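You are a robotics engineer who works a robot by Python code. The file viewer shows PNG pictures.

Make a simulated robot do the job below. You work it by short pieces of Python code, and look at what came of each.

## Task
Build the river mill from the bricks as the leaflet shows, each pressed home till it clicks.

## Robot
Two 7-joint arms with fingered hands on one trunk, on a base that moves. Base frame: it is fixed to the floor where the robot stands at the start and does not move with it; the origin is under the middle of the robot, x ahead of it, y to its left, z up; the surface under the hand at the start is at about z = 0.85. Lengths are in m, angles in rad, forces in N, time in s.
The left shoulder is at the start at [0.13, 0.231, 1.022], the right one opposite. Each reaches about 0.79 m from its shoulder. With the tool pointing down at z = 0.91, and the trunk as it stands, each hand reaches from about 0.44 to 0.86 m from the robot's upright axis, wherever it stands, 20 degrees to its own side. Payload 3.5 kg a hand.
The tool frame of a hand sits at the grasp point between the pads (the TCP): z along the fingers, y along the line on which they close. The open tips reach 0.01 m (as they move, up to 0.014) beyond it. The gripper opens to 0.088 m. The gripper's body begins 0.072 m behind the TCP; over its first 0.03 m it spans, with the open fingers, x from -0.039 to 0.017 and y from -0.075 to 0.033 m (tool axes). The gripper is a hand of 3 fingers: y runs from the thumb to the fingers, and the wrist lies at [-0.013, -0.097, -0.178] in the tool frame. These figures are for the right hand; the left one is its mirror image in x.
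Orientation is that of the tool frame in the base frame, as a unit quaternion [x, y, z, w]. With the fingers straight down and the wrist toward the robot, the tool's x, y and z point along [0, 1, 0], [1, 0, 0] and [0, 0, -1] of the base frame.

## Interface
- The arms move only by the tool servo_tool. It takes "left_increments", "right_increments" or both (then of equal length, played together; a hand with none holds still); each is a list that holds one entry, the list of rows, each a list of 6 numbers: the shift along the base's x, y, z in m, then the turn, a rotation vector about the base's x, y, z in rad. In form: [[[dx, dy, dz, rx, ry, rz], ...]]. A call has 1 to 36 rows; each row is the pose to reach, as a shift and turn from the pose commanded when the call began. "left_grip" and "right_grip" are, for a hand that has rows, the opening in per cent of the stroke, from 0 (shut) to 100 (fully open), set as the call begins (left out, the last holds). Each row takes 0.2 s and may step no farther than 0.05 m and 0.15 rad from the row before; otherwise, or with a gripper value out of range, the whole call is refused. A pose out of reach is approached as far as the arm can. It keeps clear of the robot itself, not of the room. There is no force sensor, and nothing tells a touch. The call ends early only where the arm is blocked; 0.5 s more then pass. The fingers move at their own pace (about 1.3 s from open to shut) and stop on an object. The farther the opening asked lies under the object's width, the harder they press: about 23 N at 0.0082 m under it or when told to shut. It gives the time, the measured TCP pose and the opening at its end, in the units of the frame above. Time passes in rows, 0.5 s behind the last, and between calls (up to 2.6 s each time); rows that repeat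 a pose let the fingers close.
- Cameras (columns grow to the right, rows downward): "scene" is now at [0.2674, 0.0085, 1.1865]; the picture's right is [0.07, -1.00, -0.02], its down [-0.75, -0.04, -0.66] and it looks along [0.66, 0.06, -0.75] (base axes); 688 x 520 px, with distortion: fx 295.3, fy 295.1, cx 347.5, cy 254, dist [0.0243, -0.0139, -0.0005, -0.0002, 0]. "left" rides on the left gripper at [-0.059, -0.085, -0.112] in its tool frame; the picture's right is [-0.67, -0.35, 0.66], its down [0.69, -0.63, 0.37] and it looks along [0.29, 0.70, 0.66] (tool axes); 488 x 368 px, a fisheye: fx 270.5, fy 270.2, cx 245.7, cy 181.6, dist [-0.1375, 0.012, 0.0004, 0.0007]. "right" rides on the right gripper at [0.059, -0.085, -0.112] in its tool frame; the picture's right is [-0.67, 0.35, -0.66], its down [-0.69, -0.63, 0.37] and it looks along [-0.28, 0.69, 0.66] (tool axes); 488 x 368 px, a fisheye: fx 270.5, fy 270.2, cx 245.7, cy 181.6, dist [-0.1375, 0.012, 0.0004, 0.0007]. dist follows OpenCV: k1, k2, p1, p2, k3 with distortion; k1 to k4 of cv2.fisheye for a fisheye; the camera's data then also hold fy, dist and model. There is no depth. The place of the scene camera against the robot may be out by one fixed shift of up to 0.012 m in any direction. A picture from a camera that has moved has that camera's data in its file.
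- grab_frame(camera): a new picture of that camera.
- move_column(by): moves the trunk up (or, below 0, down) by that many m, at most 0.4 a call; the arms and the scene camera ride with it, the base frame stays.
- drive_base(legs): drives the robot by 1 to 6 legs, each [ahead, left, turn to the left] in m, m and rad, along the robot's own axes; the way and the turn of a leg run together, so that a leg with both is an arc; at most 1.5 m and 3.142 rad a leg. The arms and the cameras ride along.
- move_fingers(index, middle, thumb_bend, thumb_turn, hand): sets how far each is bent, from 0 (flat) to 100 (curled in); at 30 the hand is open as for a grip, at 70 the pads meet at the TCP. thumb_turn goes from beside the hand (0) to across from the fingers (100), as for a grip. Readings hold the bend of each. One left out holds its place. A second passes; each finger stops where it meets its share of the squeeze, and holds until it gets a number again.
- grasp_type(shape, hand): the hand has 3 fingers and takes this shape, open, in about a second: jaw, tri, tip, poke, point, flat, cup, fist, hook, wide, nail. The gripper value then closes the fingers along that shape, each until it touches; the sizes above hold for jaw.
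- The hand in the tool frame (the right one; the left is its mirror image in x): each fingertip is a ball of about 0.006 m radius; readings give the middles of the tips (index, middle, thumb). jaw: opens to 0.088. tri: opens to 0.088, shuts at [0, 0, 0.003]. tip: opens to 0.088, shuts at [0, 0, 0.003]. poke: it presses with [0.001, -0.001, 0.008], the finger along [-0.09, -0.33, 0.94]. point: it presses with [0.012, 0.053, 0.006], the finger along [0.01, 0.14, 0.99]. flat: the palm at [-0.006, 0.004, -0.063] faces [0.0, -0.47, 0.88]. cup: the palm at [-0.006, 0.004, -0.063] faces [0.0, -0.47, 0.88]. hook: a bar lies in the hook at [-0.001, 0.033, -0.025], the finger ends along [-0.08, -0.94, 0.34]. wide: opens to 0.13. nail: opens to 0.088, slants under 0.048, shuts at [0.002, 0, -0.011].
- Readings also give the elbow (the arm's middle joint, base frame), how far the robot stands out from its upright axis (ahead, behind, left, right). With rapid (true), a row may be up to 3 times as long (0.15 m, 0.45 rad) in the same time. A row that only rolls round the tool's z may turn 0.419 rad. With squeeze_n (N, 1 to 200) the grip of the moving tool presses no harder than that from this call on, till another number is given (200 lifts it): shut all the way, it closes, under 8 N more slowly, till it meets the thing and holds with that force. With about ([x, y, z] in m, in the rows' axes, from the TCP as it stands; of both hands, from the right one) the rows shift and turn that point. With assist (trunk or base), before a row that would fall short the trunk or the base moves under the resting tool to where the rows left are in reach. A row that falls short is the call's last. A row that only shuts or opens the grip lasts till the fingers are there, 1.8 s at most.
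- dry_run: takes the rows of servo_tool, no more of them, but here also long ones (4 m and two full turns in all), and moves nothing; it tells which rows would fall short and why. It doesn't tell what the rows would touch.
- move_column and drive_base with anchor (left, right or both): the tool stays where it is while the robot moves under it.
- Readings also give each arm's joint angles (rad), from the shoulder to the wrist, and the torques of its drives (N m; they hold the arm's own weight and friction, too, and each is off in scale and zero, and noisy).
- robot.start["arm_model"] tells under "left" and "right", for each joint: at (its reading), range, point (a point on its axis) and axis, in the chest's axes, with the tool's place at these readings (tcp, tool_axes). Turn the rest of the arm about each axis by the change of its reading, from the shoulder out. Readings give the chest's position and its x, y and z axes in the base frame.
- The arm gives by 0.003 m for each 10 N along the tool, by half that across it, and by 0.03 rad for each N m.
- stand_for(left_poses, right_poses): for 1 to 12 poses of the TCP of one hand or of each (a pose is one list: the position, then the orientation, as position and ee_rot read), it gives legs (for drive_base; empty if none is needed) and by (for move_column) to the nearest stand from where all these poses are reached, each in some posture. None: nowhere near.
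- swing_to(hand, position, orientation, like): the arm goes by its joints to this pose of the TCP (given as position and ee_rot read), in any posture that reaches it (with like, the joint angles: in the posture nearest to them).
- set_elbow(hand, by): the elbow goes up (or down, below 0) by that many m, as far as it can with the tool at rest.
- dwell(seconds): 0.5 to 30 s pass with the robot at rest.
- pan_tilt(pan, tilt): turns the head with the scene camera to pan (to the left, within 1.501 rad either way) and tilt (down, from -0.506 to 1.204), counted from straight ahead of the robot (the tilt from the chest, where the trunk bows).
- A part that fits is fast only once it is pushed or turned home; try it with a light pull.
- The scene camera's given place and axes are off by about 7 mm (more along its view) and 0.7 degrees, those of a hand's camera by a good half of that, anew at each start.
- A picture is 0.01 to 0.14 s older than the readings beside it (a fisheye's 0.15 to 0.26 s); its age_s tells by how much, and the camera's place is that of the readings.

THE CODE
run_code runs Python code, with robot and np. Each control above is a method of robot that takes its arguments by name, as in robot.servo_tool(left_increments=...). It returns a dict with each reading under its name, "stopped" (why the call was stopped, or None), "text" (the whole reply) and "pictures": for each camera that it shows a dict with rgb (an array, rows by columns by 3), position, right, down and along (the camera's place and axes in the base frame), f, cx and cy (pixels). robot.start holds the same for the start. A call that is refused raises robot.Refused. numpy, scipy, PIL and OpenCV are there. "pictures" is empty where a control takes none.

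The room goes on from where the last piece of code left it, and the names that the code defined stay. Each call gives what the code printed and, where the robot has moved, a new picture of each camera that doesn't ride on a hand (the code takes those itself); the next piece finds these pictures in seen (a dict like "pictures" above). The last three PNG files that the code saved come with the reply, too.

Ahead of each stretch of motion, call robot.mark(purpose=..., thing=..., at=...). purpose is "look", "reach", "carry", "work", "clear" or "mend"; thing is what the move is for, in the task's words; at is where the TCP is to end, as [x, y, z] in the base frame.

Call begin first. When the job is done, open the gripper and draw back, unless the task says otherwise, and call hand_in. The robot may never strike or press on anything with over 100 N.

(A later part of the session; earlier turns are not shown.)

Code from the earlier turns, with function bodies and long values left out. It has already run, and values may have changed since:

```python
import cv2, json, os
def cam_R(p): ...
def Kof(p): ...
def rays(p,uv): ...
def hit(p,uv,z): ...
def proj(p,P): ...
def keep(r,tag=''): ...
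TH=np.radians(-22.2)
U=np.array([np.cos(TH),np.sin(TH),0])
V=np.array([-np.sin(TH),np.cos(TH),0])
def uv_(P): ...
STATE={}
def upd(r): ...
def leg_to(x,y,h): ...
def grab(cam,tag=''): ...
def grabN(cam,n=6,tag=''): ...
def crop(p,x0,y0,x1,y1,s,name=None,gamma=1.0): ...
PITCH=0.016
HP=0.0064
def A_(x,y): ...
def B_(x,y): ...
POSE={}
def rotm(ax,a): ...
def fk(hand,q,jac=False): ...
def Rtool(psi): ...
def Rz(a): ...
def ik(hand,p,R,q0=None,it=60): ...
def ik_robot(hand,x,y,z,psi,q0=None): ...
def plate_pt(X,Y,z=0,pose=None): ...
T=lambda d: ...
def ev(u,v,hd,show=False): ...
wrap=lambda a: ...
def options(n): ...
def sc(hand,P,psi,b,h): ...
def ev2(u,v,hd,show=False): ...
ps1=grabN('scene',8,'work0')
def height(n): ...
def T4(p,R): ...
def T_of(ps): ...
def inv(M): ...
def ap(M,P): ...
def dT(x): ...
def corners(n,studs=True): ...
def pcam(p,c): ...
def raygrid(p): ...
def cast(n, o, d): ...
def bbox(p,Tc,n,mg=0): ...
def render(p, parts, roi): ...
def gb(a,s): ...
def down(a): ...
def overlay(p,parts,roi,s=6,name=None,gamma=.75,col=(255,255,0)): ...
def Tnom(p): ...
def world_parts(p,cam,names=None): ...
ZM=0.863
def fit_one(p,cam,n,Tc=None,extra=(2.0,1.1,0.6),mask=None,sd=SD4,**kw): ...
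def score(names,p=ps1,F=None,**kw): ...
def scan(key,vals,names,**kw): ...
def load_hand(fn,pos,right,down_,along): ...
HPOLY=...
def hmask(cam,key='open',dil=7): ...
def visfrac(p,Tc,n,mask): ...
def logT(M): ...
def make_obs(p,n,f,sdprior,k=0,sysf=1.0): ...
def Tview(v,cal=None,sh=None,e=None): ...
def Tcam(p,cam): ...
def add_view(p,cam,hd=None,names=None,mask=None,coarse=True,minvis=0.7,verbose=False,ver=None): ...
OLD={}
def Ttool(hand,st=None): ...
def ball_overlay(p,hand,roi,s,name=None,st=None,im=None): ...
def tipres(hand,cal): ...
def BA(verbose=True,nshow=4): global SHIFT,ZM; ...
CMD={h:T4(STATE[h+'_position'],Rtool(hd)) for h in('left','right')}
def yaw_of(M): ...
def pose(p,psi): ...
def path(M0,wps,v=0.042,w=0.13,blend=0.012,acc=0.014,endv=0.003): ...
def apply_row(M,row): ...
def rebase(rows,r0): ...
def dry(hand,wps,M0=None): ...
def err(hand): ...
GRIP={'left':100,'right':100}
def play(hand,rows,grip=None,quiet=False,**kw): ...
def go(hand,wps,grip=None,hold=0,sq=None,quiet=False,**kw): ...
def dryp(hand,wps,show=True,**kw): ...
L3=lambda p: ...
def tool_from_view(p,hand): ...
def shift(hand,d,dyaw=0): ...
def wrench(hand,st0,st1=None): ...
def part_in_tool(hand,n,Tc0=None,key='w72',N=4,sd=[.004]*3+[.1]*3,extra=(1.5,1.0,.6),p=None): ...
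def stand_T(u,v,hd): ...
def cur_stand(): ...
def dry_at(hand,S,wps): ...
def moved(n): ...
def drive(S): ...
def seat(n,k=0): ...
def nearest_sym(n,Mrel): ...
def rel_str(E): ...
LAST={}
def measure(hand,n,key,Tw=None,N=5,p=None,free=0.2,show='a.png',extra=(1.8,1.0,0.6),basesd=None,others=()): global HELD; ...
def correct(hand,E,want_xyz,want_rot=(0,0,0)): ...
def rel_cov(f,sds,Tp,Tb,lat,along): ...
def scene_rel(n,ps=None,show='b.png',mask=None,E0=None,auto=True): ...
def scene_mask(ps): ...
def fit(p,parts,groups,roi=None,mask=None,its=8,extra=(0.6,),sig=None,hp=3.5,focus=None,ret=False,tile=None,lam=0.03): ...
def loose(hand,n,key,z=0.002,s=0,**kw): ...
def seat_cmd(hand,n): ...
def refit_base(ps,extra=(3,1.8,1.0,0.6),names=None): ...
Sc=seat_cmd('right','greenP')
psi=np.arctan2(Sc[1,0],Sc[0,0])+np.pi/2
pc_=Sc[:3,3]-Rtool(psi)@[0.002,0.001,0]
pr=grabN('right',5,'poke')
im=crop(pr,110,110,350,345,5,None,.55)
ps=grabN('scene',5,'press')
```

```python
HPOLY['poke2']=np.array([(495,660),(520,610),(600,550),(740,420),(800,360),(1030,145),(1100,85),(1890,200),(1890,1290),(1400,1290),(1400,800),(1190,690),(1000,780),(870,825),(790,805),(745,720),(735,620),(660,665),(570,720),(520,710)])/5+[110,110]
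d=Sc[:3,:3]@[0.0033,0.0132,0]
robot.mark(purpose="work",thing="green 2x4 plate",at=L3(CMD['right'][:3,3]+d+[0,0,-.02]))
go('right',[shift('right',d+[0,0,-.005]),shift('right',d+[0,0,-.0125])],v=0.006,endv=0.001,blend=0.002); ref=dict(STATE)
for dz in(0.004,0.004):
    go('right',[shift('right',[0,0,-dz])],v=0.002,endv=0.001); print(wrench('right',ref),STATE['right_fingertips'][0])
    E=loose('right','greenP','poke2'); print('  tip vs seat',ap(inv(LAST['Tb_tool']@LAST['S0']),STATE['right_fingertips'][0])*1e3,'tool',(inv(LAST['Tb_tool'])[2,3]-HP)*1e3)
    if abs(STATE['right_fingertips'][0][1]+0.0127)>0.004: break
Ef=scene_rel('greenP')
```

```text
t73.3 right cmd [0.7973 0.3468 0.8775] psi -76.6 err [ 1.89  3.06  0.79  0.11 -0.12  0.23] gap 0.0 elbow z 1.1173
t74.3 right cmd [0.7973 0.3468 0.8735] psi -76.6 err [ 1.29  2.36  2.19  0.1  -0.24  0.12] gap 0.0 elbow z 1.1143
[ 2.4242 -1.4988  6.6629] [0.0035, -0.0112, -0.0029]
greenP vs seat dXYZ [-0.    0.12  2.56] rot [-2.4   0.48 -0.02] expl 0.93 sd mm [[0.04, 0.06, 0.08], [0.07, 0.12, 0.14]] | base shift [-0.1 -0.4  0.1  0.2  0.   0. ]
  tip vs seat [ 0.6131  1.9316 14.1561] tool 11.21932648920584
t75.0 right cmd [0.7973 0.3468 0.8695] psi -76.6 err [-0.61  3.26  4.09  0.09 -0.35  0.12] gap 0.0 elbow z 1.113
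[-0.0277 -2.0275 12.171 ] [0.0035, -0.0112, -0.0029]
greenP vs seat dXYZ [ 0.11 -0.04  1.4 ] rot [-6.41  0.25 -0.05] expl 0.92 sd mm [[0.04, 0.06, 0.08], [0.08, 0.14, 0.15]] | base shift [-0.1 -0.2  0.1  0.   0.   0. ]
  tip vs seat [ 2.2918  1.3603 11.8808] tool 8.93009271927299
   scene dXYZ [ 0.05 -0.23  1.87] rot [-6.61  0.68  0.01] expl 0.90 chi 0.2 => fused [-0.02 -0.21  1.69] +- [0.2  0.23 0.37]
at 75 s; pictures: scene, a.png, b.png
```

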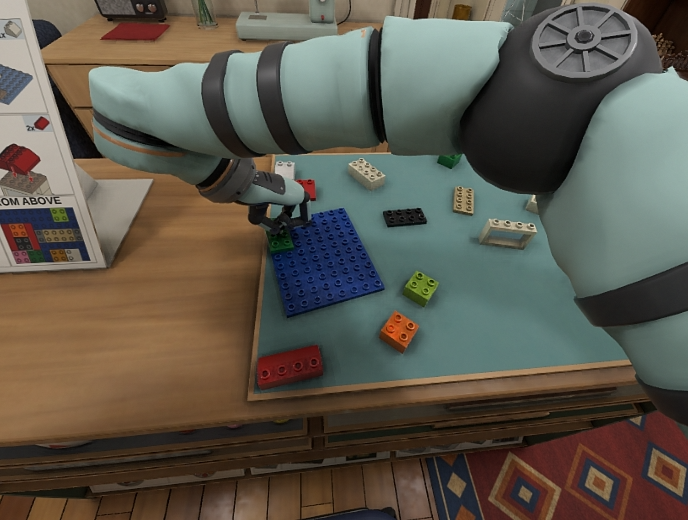

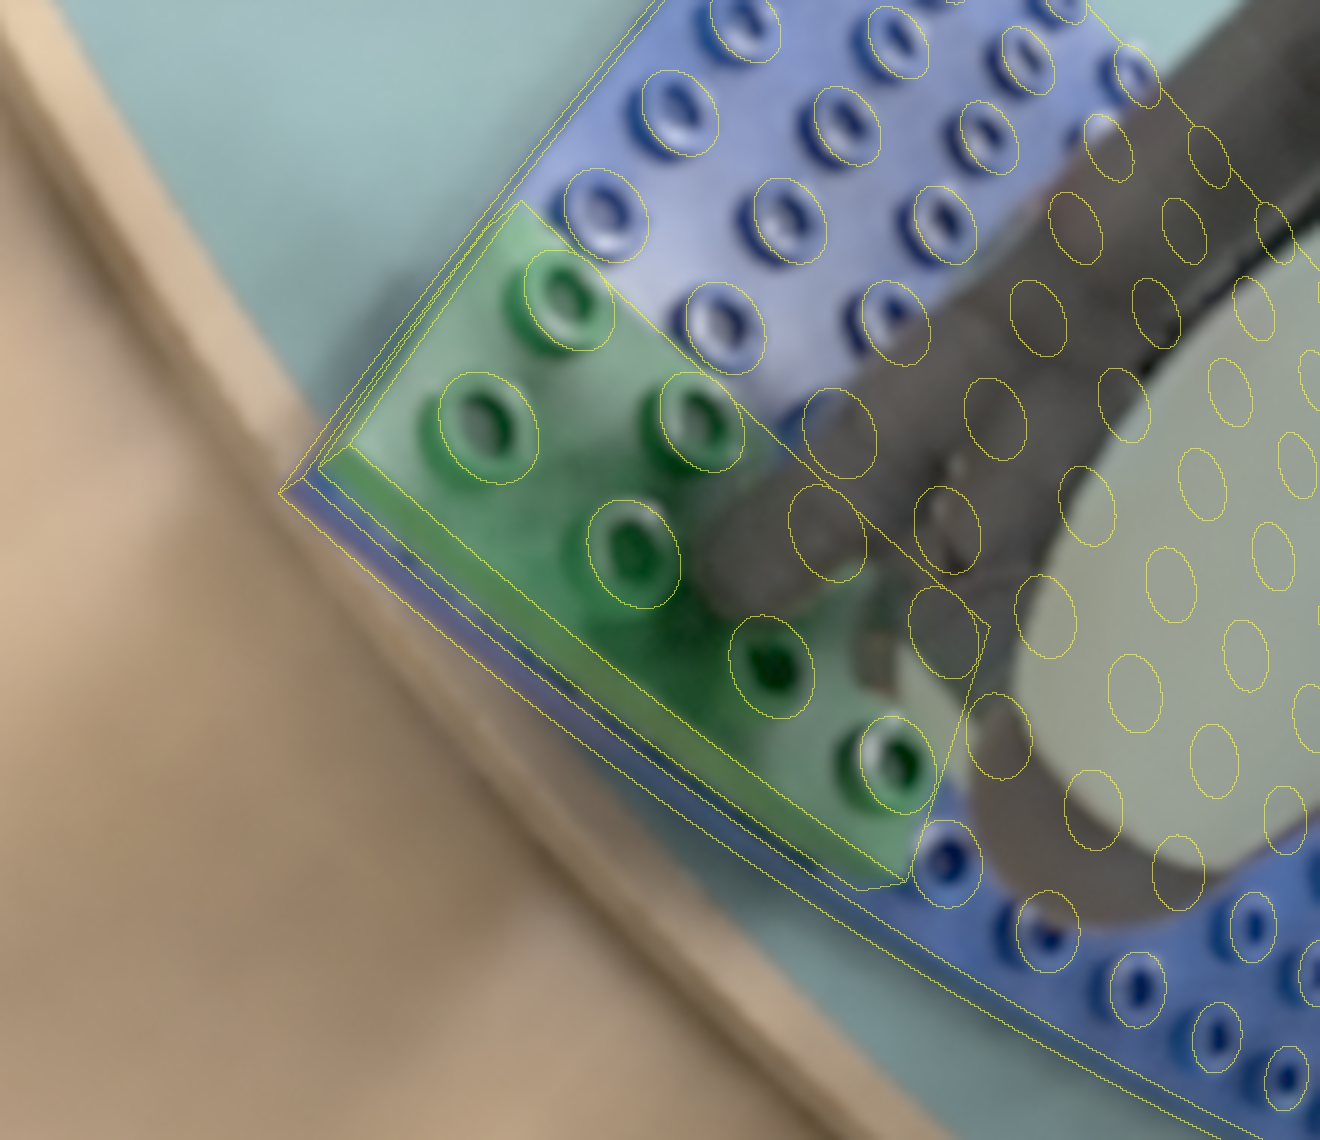

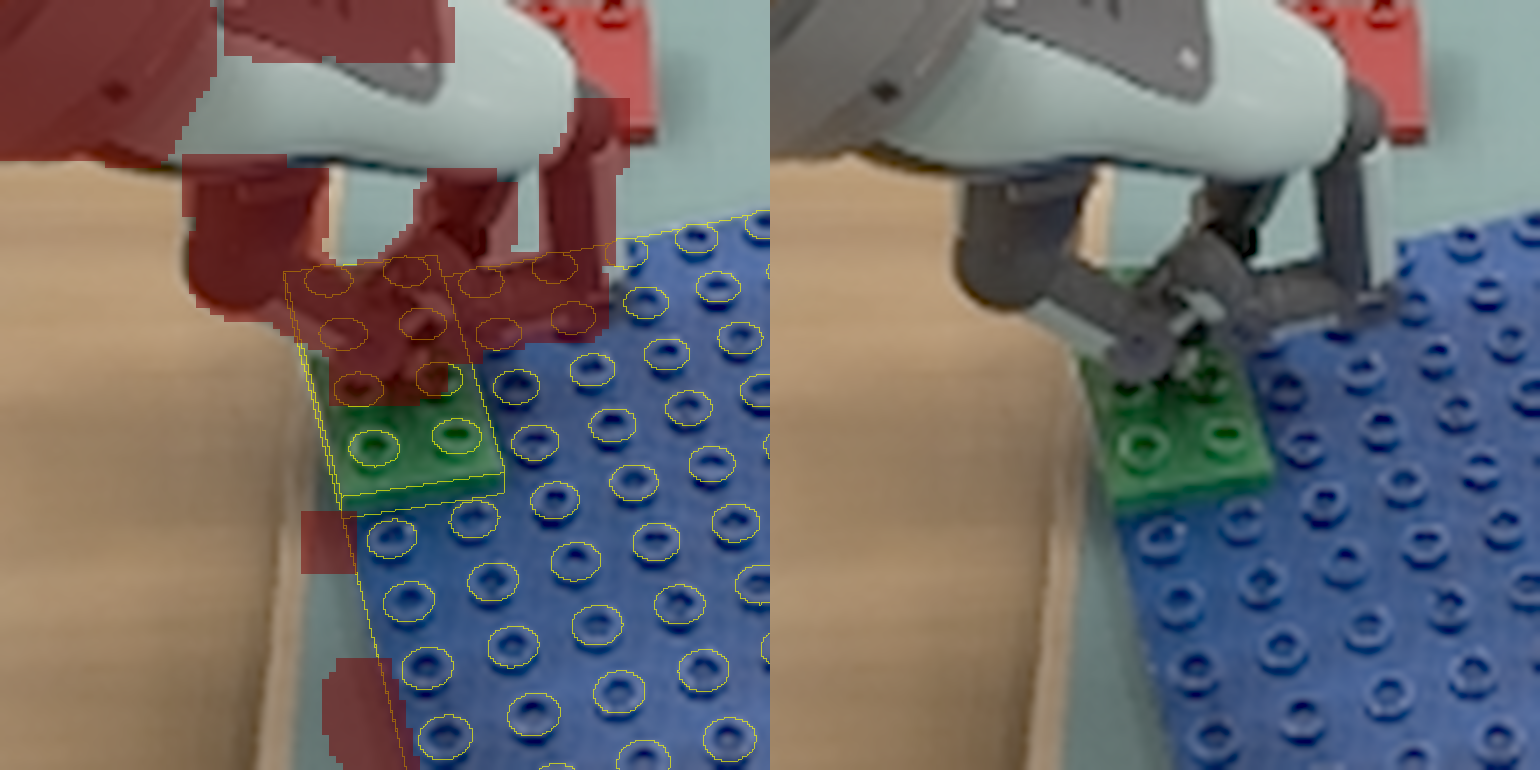

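```python
print(STATE['right_fingertips'],STATE['right_bend'])
d=Sc[:3,:3]@[-0.001,-0.010,0]
go('right',[shift('right',[0,0,.010]),shift('right',d+[0,0,.010]),shift('right',d+[0,0,.003])],v=0.005,endv=0.001,blend=0.001); print(wrench('right',ref),STATE['right_fingertips'],STATE['right_bend'])
E=loose('right','greenP','poke2'); print('  tip vs seat',ap(inv(LAST['Tb_tool']@LAST['S0']),STATE['right_fingertips'][0])*1e3,'tool',(inv(LAST['Tb_tool'])[2,3]-HP)*1e3)
Ef=scene_rel('greenP')
```

```text
[[0.0035, -0.0112, -0.0029], [-0.0091, -0.0019, -0.0391], [-0.0005, -0.0021, -0.0306]] [75.0, 93.0, 100.0, 100.0]
t76.7 right cmd [0.7998 0.3566 0.8725] psi -76.6 err [ 0.47  2.63  0.89 -0.02 -0.23  0.35] gap 0.0 elbow z 1.1136
[-0.2875 -1.718   1.9938] [[0.005, -0.015, -0.004], [-0.0083, -0.0028, -0.0392], [-0.0006, -0.0025, -0.0302]] [77.0, 93.0, 100.0, 100.0]
greenP vs seat dXYZ [-0.99 -5.37  1.14] rot [-22.41   1.17  -0.25] expl 0.86 sd mm [[0.05, 0.11, 0.13], [0.14, 0.32, 0.19]] | base shift [ 0.1  0.3 -0.2  0.  -0.1 -0. ]
  tip vs seat [ -0.134  -15.3673  13.5941] tool 9.527467649216117
   scene dXYZ [-1.62 -6.17  0.71] rot [-21.38   2.09   1.07] expl 0.53 chi 2.4 => fused [-1.13 -5.7   1.5 ] +- [0.21 0.26 0.37]
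at 77 s; pictures: scene, a.png, b.png
```

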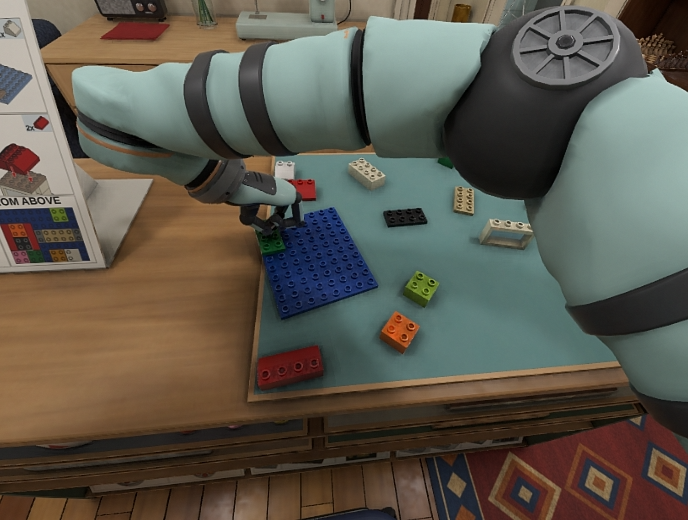

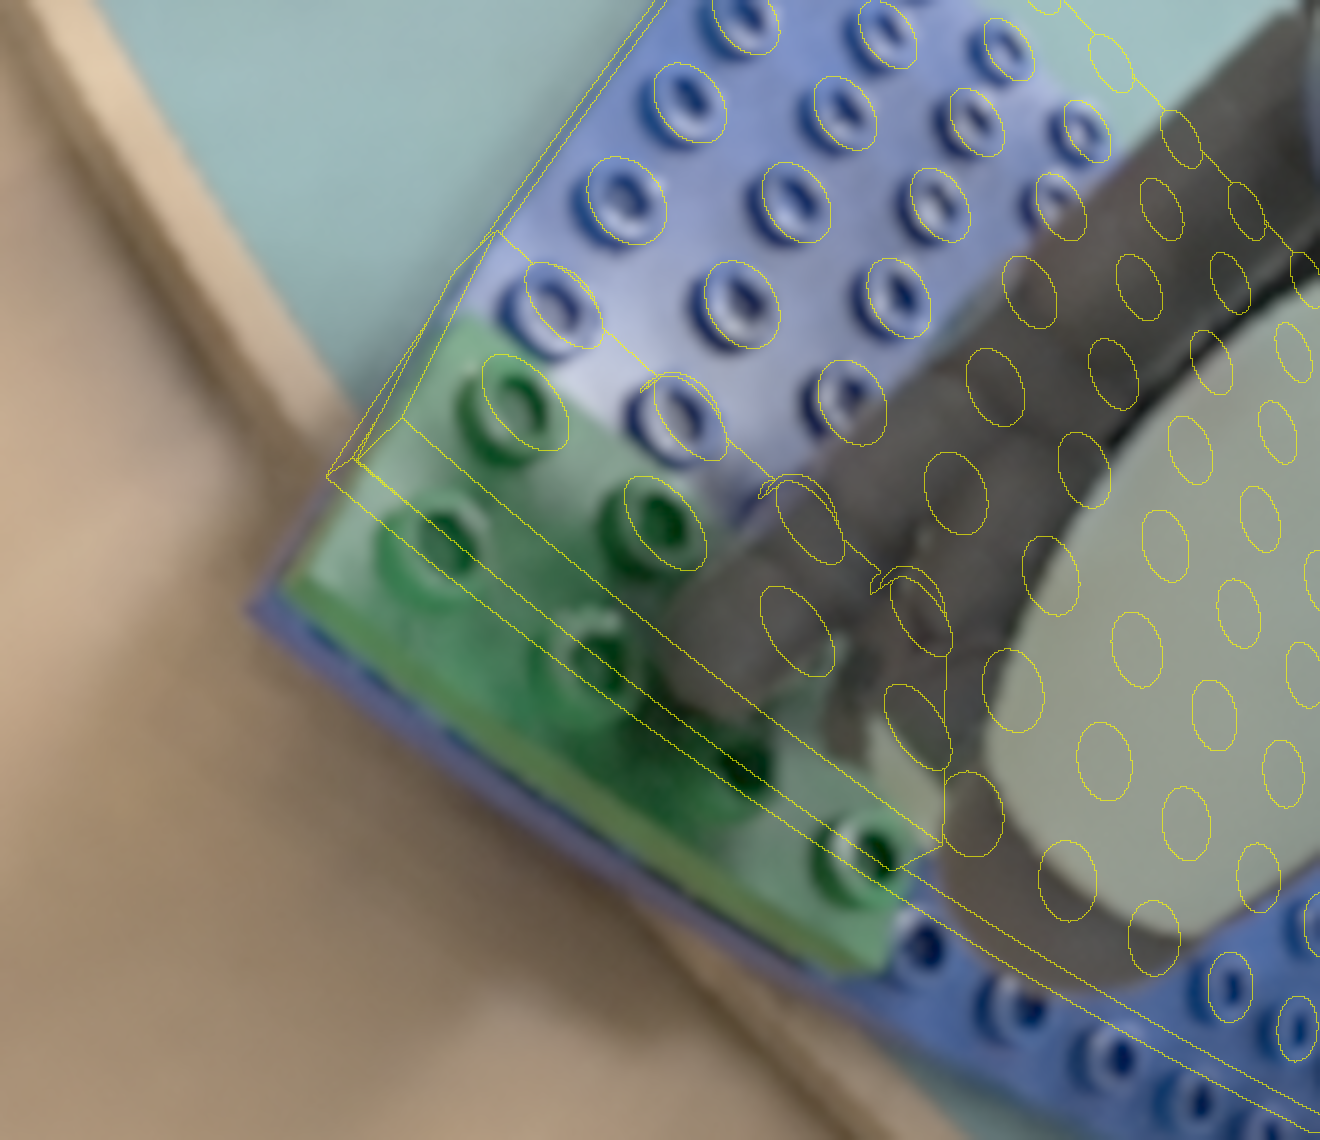

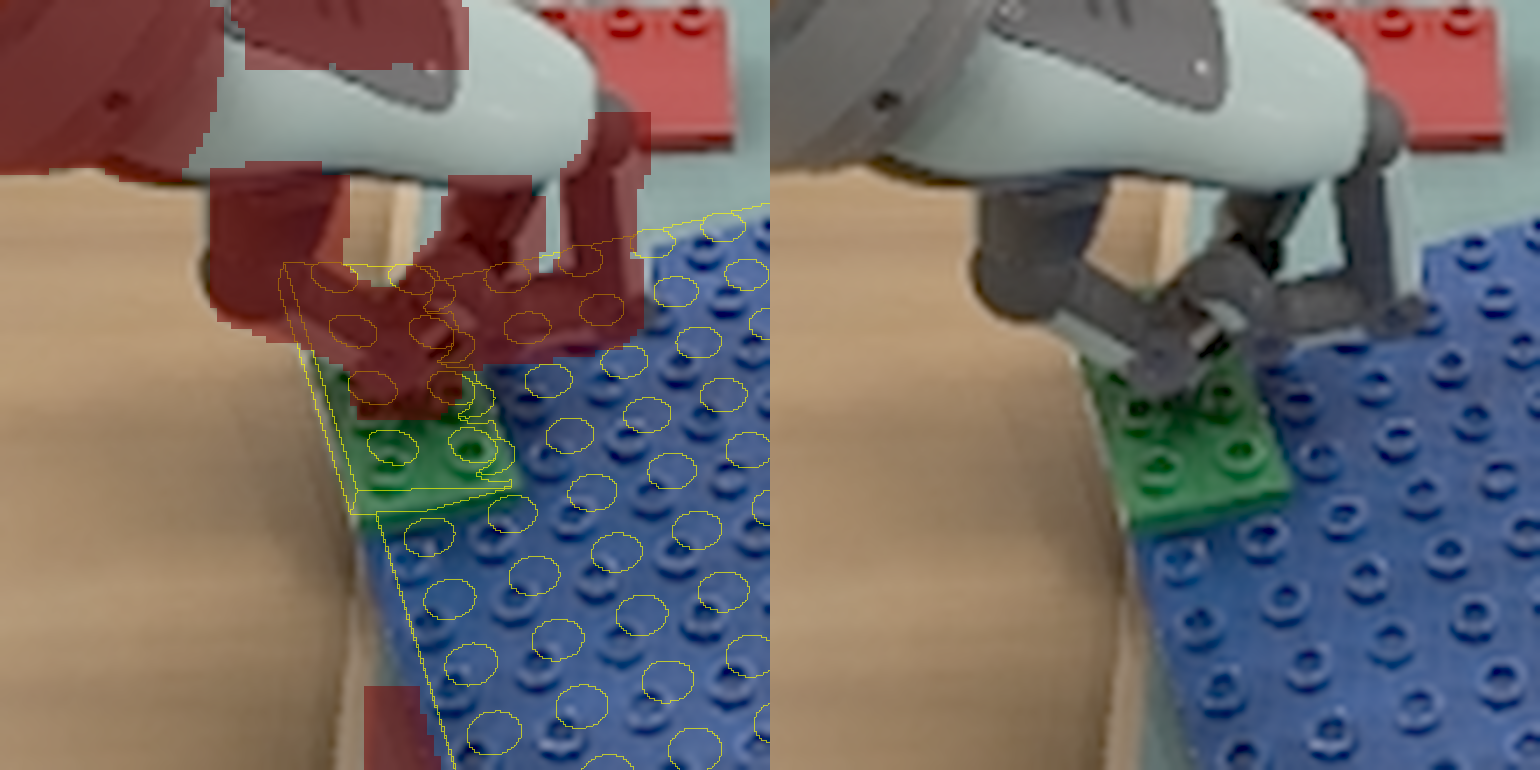

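```python
def search_base(ps,rng=0.016,step=0.008,yaws=(-4,0,4),ctr=None):
    Tw=Tcam(ps,'scene'); mk=scene_mask(ps); best=[]; P0=POSE['base'] if ctr is None else ctr
    for dx in np.arange(-rng,rng+1e-6,step):
        for dy in np.arange(-rng,rng+1e-6,step):
            M=T_of(P0)@T4([dx,dy,0],np.eye(3)); parts=[('base',inv(Tw)@M)]
            a=ps['avg']; blue=((a[...,2]>1.45*a[...,0]+6)&(a[...,2]>1.2*a[...,1])).astype(np.float32)
            for yw in yaws:
                Mm=M@T4([0,0,0],Rz(np.radians(yw))); uv=pcam(ps,ap(inv(Tw)@Mm,corners('base',False)[4:])); m=np.zeros(blue.shape,np.uint8); cv2.fillPoly(m,[np.round(uv*16).astype(np.int32)],1,shift=4)
                x0,y0=np.maximum(uv.min(0).astype(int)-25,0); x1,y1=uv.max(0).astype(int)+25; mat=((a[...,1]>1.12*a[...,0])&(np.abs(a[...,2]-a[...,1])<0.12*a[...,1]))
                best.append(((blue*m).sum()-0.5*(mat*m*mk).sum(),dx,dy,yw,Mm))
    best.sort(key=lambda b:-b[0]); print(best[0][:4]); Mm=best[0][4]; return np.array([Mm[0,3],Mm[1,3],ZM,np.arctan2(Mm[1,0],Mm[0,0])])
ps=LAST['ps']; prev=POSE['base'].copy(); moved('base'); POSE['base']=search_base(ps,0.012,0.003,(-2,0,2,4,6,8)); POSE['base'],f=refit_base(ps,extra=(1.8,1,.6))
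print(uv_(POSE['base'][:3]),np.degrees(POSE['base'][3]-TH),'first pose',uv_(OLD['base'][:3]),np.degrees(OLD['base'][3]-TH))
E=loose('right','greenP','poke2',p=LAST['p']); print('  tip vs seat',ap(inv(LAST['Tb_tool']@LAST['S0']),STATE['right_fingertips'][0])*1e3)
Ef=scene_rel('greenP',ps)
print('corners',uv_(ap(T_of(POSE['base']),corners('base')[:4])))
Tw=Tcam(ps1,'scene'); q=dict(ps1,position=Tw[:3,3],right=Tw[:3,0],down=Tw[:3,1],along=Tw[:3,2]); print('board',uv_(hit(q,[(138.3,429.5),(213,156)],ZM)))
crop(ps,215,150,450,410,4,'c.png',.6);
```

```text
(np.float64(7695.0), np.float64(-3.469446951953614e-18), np.float64(-0.012), 4)
base moved [-2.49  1.73 -0.02 -0.01  0.03 -1.06] expl 0.91
[[0.5748 0.5908 0.8588]] 196.66575665916983 first pose [[0.5728 0.5744 0.8588]] 191.77481393388518
greenP vs seat dXYZ [0.27 0.02 1.32] rot [-5.99 -0.14  0.17] expl 0.92 sd mm [[0.03, 0.06, 0.08], [0.08, 0.12, 0.14]] | base shift [-0.1 -0.2  0.2  0.   0.  -0.1]
  tip vs seat [-0.0158  0.9072 13.278 ]
   scene dXYZ [-0.46 -0.27  1.47] rot [-5.89  0.88  0.48] expl 0.90 chi 0.5 => fused [ 0.03 -0.26  1.84] +- [0.19 0.21 0.35]
corners [[0.6331 0.675  0.8588]
 [0.4798 0.6291 0.8588]
 [0.5165 0.5065 0.8588]
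 [0.6698 0.5524 0.8588]]
board [[0.3945 0.6585 0.8588]
 [0.8341 0.6572 0.8588]]
at 77 s; pictures: a.png, b.png, c.png
```

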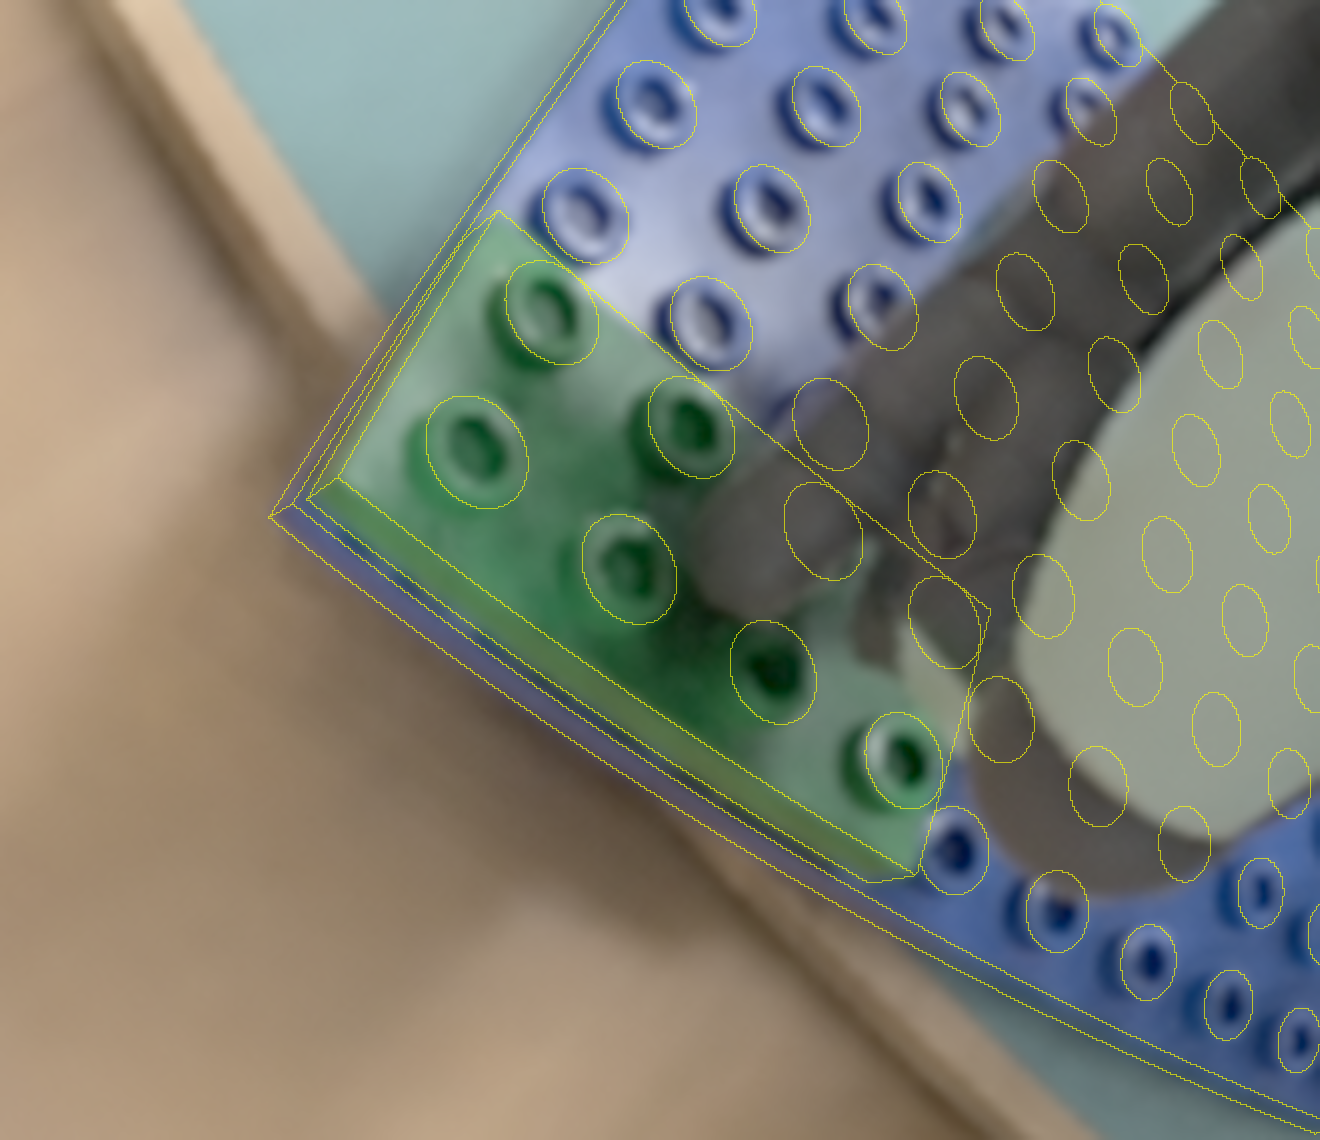

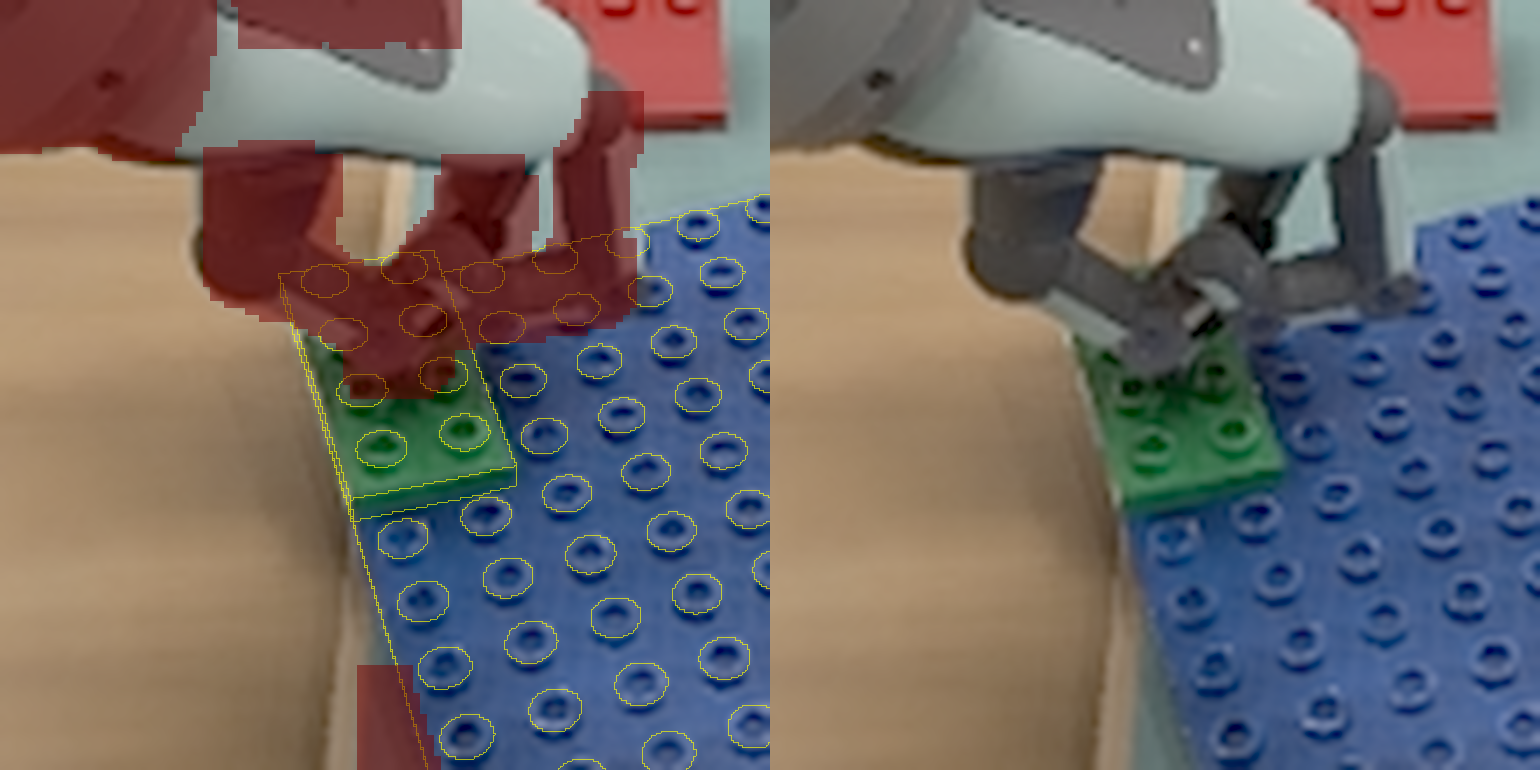

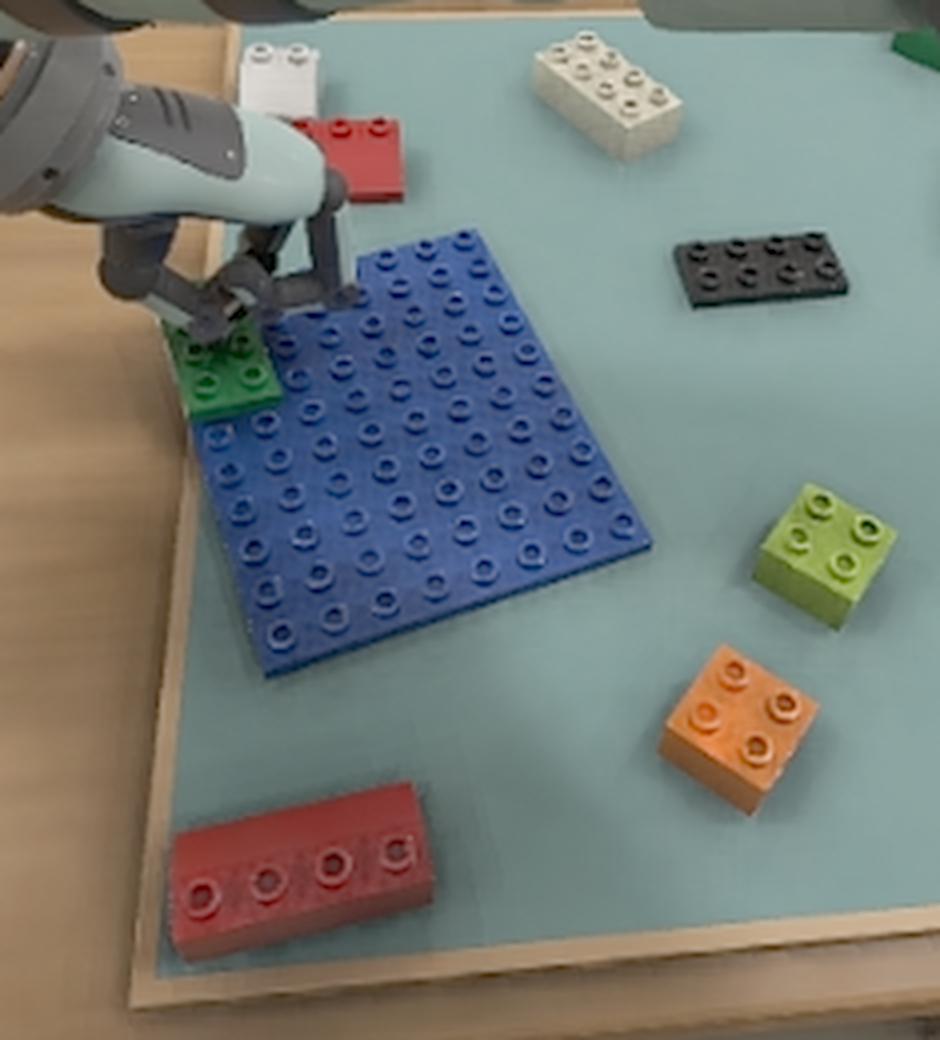

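```python
robot.mark(purpose="mend",thing="blue base plate",at=L3(CMD['right'][:3,3]-0.025*V))
go('right',[shift('right',-0.025*V+[0,0,0.0003])],v=0.005,acc=0.003,endv=0.002); print(wrench('right',ref),STATE['right_fingertips'][0])
go('right',[shift('right',[0,0,0.032])],v=0.012,acc=0.005)
r=upd(robot.grasp_type(shape='jaw',hand='right')); GRIP['right']=100; print(r['t'],r['right_fingertips'],r['right_bend'],r['right_finger_gap'])
ps=grabN('scene',6,'after slide')
moved('base'); POSE['base']=search_base(ps,0.009,0.003,(-4,-2,0,2,4),ctr=OLD['base']); POSE['base'],f=refit_base(ps,extra=(1.8,1,.6))
print(uv_(POSE['base'][:3]),np.degrees(POSE['base'][3]-TH)); print('corners',uv_(ap(T_of(POSE['base']),corners('base')[:4])))
overlay(ps,f['parts']+[('greenP',f['parts'][0][1]@seat('greenP'))],(225,160,400,325),7,'b.png',gamma=.6);
```

```text
t78.5 right cmd [0.7904 0.3334 0.8728] psi -76.6 err [ 0.31  3.38 -0.81 -0.01 -0.11  0.35] gap 0.0 elbow z 1.1193
[ 0.7263 -0.9259 -2.4051] [0.0051, -0.0164, -0.0055]
t79.8 right cmd [0.7904 0.3334 0.9048] psi -76.6 err [ 1.01  4.38  0.89 -0.01 -0.11  0.35] gap 0.0 elbow z 1.1379
80.7 [[0.0037, 0.0444, 0.0041], [-0.009, 0.0472, 0.0046], [-0.0019, -0.0464, 0.0023]] [33.0, 33.0, 33.0, 99.0] 0.0814
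(np.float64(7388.0), np.float64(-0.002999999999999999), np.float64(-0.009), 0)
base moved [-2.65 -8.19  0.06 -0.01  0.03  5.36] expl 0.89
[[0.5744 0.5922 0.8588]] 197.13049420215012
corners [[0.632  0.6769 0.8588]
 [0.4791 0.6298 0.8588]
 [0.5168 0.5075 0.8588]
 [0.6697 0.5546 0.8588]]
at 82 s; pictures: scene, b.png
```

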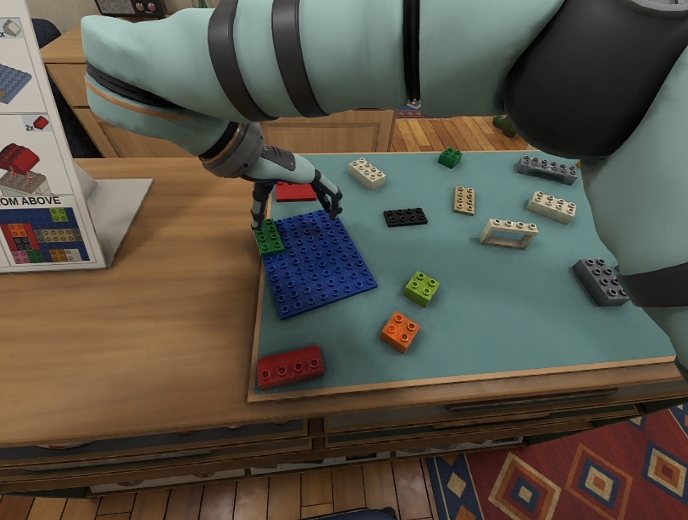

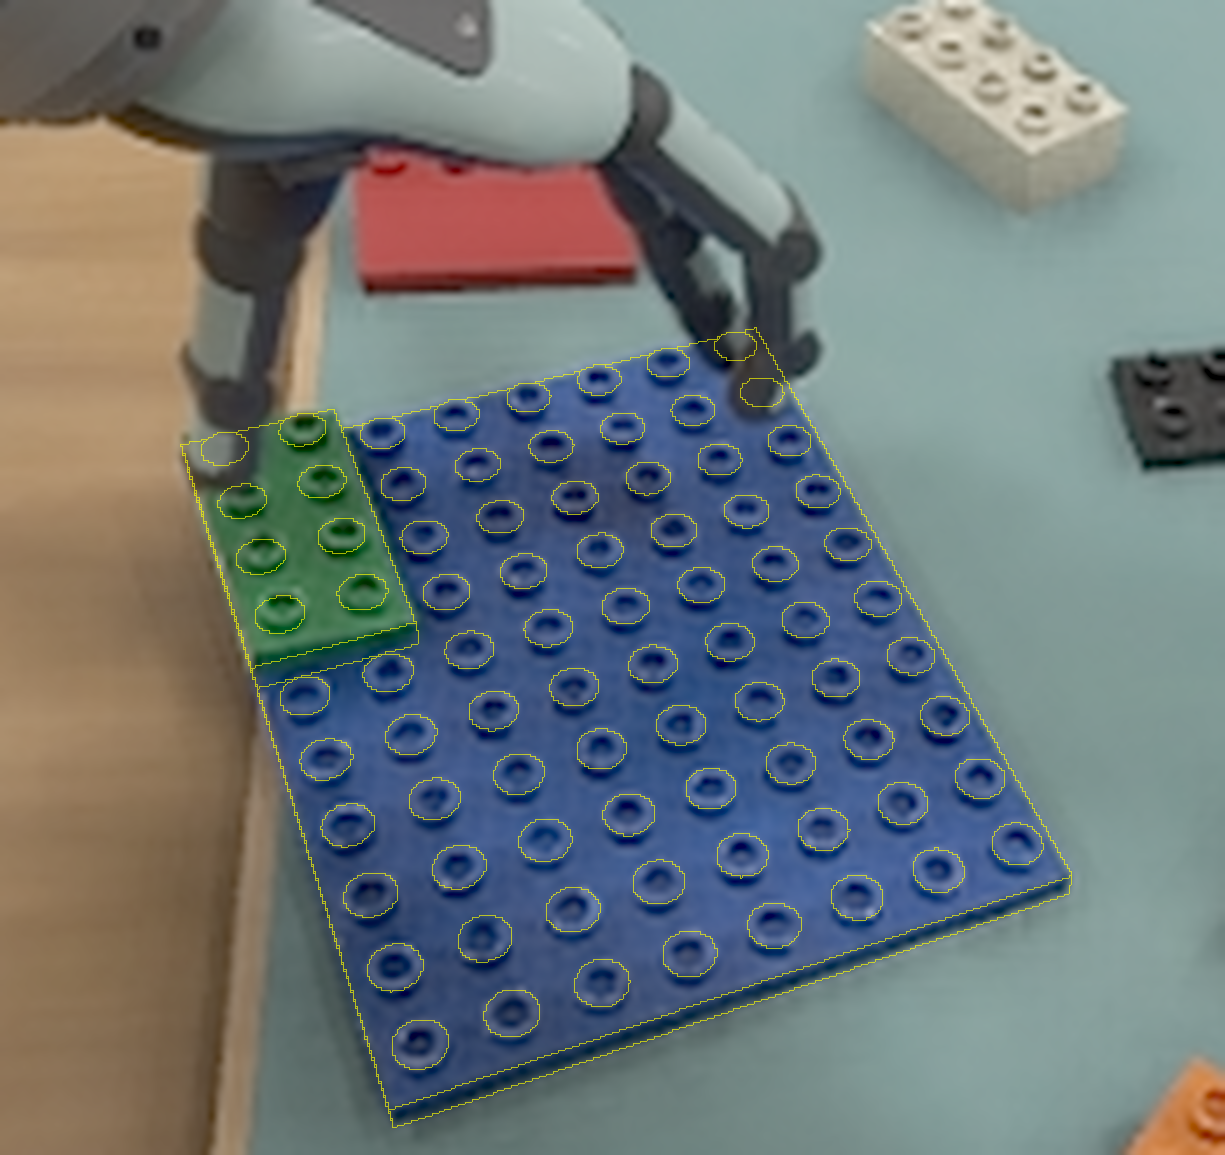

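```python
CMD['right'][:3,3]+=np.array([0.001,0.003,0.0002])   # bookkeeping: steady offset of the readings
B0=POSE['base'].copy(); B1=np.r_[0.573*U[:2]+0.574*V[:2],ZM,T(190)]
def push_pose(B,gap,z):
    psi=B[3]-np.pi+np.radians(4.4); c=ap(T_of(B),[(4.5-5)*PITCH,-4*PITCH-gap,0]); return pose(c+Rtool(psi)@[0.0108,0,0]+[0,0,z],psi)
wp=[T4(CMD['right'][:3,3]+[0,0,.01],CMD['right'][:3,:3]),push_pose(B0,0.007,0.045),push_pose(B0,0.007,0.0105)]
t=dryp('right',wp+[push_pose(B1,0,0.0105)])
if t.startswith('every'):
    robot.mark(purpose="mend",thing="blue base plate",at=L3(push_pose(B1,0,0.0105)[:3,3]))
    go('right',wp[1:2]+[push_pose(B0,0.007,0.028)],w=0.145,blend=0.006,endv=0.002,grip=100); ref=dict(STATE)
    pr=grabN('right',4,'push'); Ti=inv(Tcam(pr,'right')); Tb=Ti@T_of(POSE['base'])
    im=overlay(pr,[('base',Tb),('greenP',Tb@seat('greenP'))],(110,110,400,365),4); ball_overlay(pr,'right',(110,110,400,365),4,'a.png',im=im)
    print(STATE['right_fingertips'],(ap(inv(T_of(B0))@Ttool('right'),STATE['right_fingertips'])/PITCH+[5,4,0]))
```

```text
19 rows: every row is in reach
t87.3 right cmd [0.77   0.4121 0.8868] psi 21.5 err [ 0.15 -0.8  -0.33  0.    0.32  0.35] gap 0.0818 elbow z 1.1099
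[[0.0055, 0.0493, 0.0024], [-0.0088, 0.0498, 0.0026], [-0.0002, -0.0501, 0.0009]] [[ 1.4969 -1.6588  1.562 ]
 [ 1.3919 -0.7707  1.5494]
 [ 7.658  -0.7899  1.6909]]
at 88 s; pictures: scene, a.png
```

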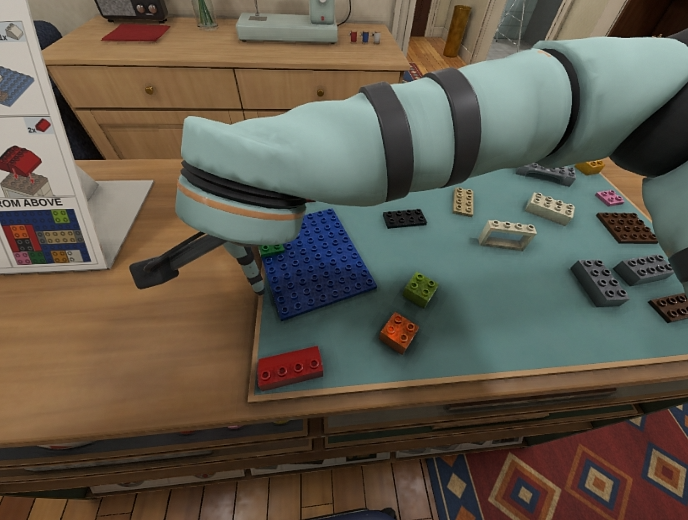

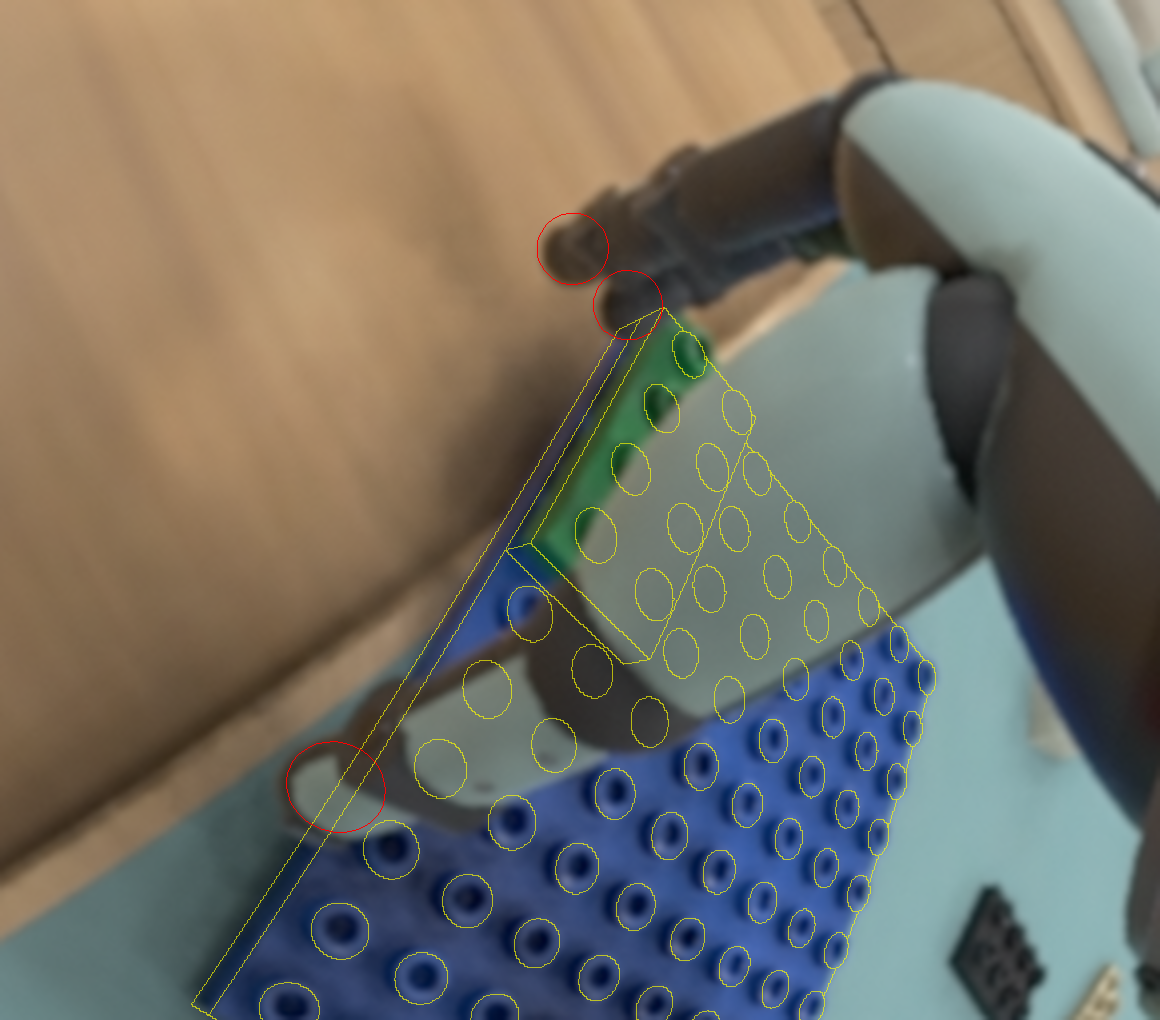

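```python
go('right',[push_pose(B0,0.007,0.0105),push_pose(B0,0.0,0.0105),push_pose(B1,-0.0005,0.0105)],v=0.006,acc=0.004,endv=0.002,blend=0.0015); print(wrench('right',ref))
ps=grabN('scene',4,'pushed')
POSE['base']=B1.copy(); psi=wrap(B1[3]-np.pi); top=plate_pt(2,1)+Rtool(psi)@[0.003,0,0]
robot.mark(purpose="work",thing="green 2x4 plate",at=L3(top+[0,0,.018]))
go('right',[push_pose(B1,0.005,0.013),push_pose(B1,0.005,0.038)],v=0.012,blend=0.002)
go('right',[pose(top+[0,0,.03],psi)],grip=41,v=0.012,endv=0.001,hold=1); print(STATE['right_fingertips'])
pr=grabN('right',5,'press'); ps=grabN('scene',5,'press'); moved('base'); POSE['base'],f=refit_base(ps,extra=(3,1.8,1,.6))
print(uv_(POSE['base'][:3]),np.degrees(POSE['base'][3]-TH)); overlay(ps,f['parts']+[('greenP',f['parts'][0][1]@seat('greenP'))],(225,160,400,325),7,'b.png',gamma=.6);
Ti=inv(Tcam(pr,'right')); Tb=Ti@T_of(POSE['base']); im=overlay(pr,[('base',Tb),('greenP',Tb@seat('greenP'))],(110,110,350,345),5); ball_overlay(pr,'right',(110,110,350,345),5,'a.png',im=im);
```

```text
t92.0 right cmd [0.7701 0.386  0.8693] psi 14.4 err [-0.31  1.18  0.07  0.15 -0.17  0.42] gap 0.0818 elbow z 1.1032
[0.6591 2.5849 1.6241]
t93.6 right cmd [0.7713 0.3914 0.8968] psi 14.4 err [-2.07  2.1  -0.03  0.16 -0.01  0.26] gap 0.0818 elbow z 1.1225
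t95.6 right cmd [0.8051 0.3547 0.8952] psi 10.0 err [-0.3  -0.15 -0.83 -0.07  0.09  0.43] gap 0.0356 elbow z 1.1115
[[0.0057, 0.0236, 0.0033], [-0.0086, 0.0244, 0.0029], [0.0, -0.0249, 0.0027]]
base moved [-2.77 -0.91  0.24 -0.    0.03  1.04] expl 0.89
[[0.5756 0.5754 0.8588]] 191.04283133918491
at 96 s; pictures: scene, b.png, a.png
```

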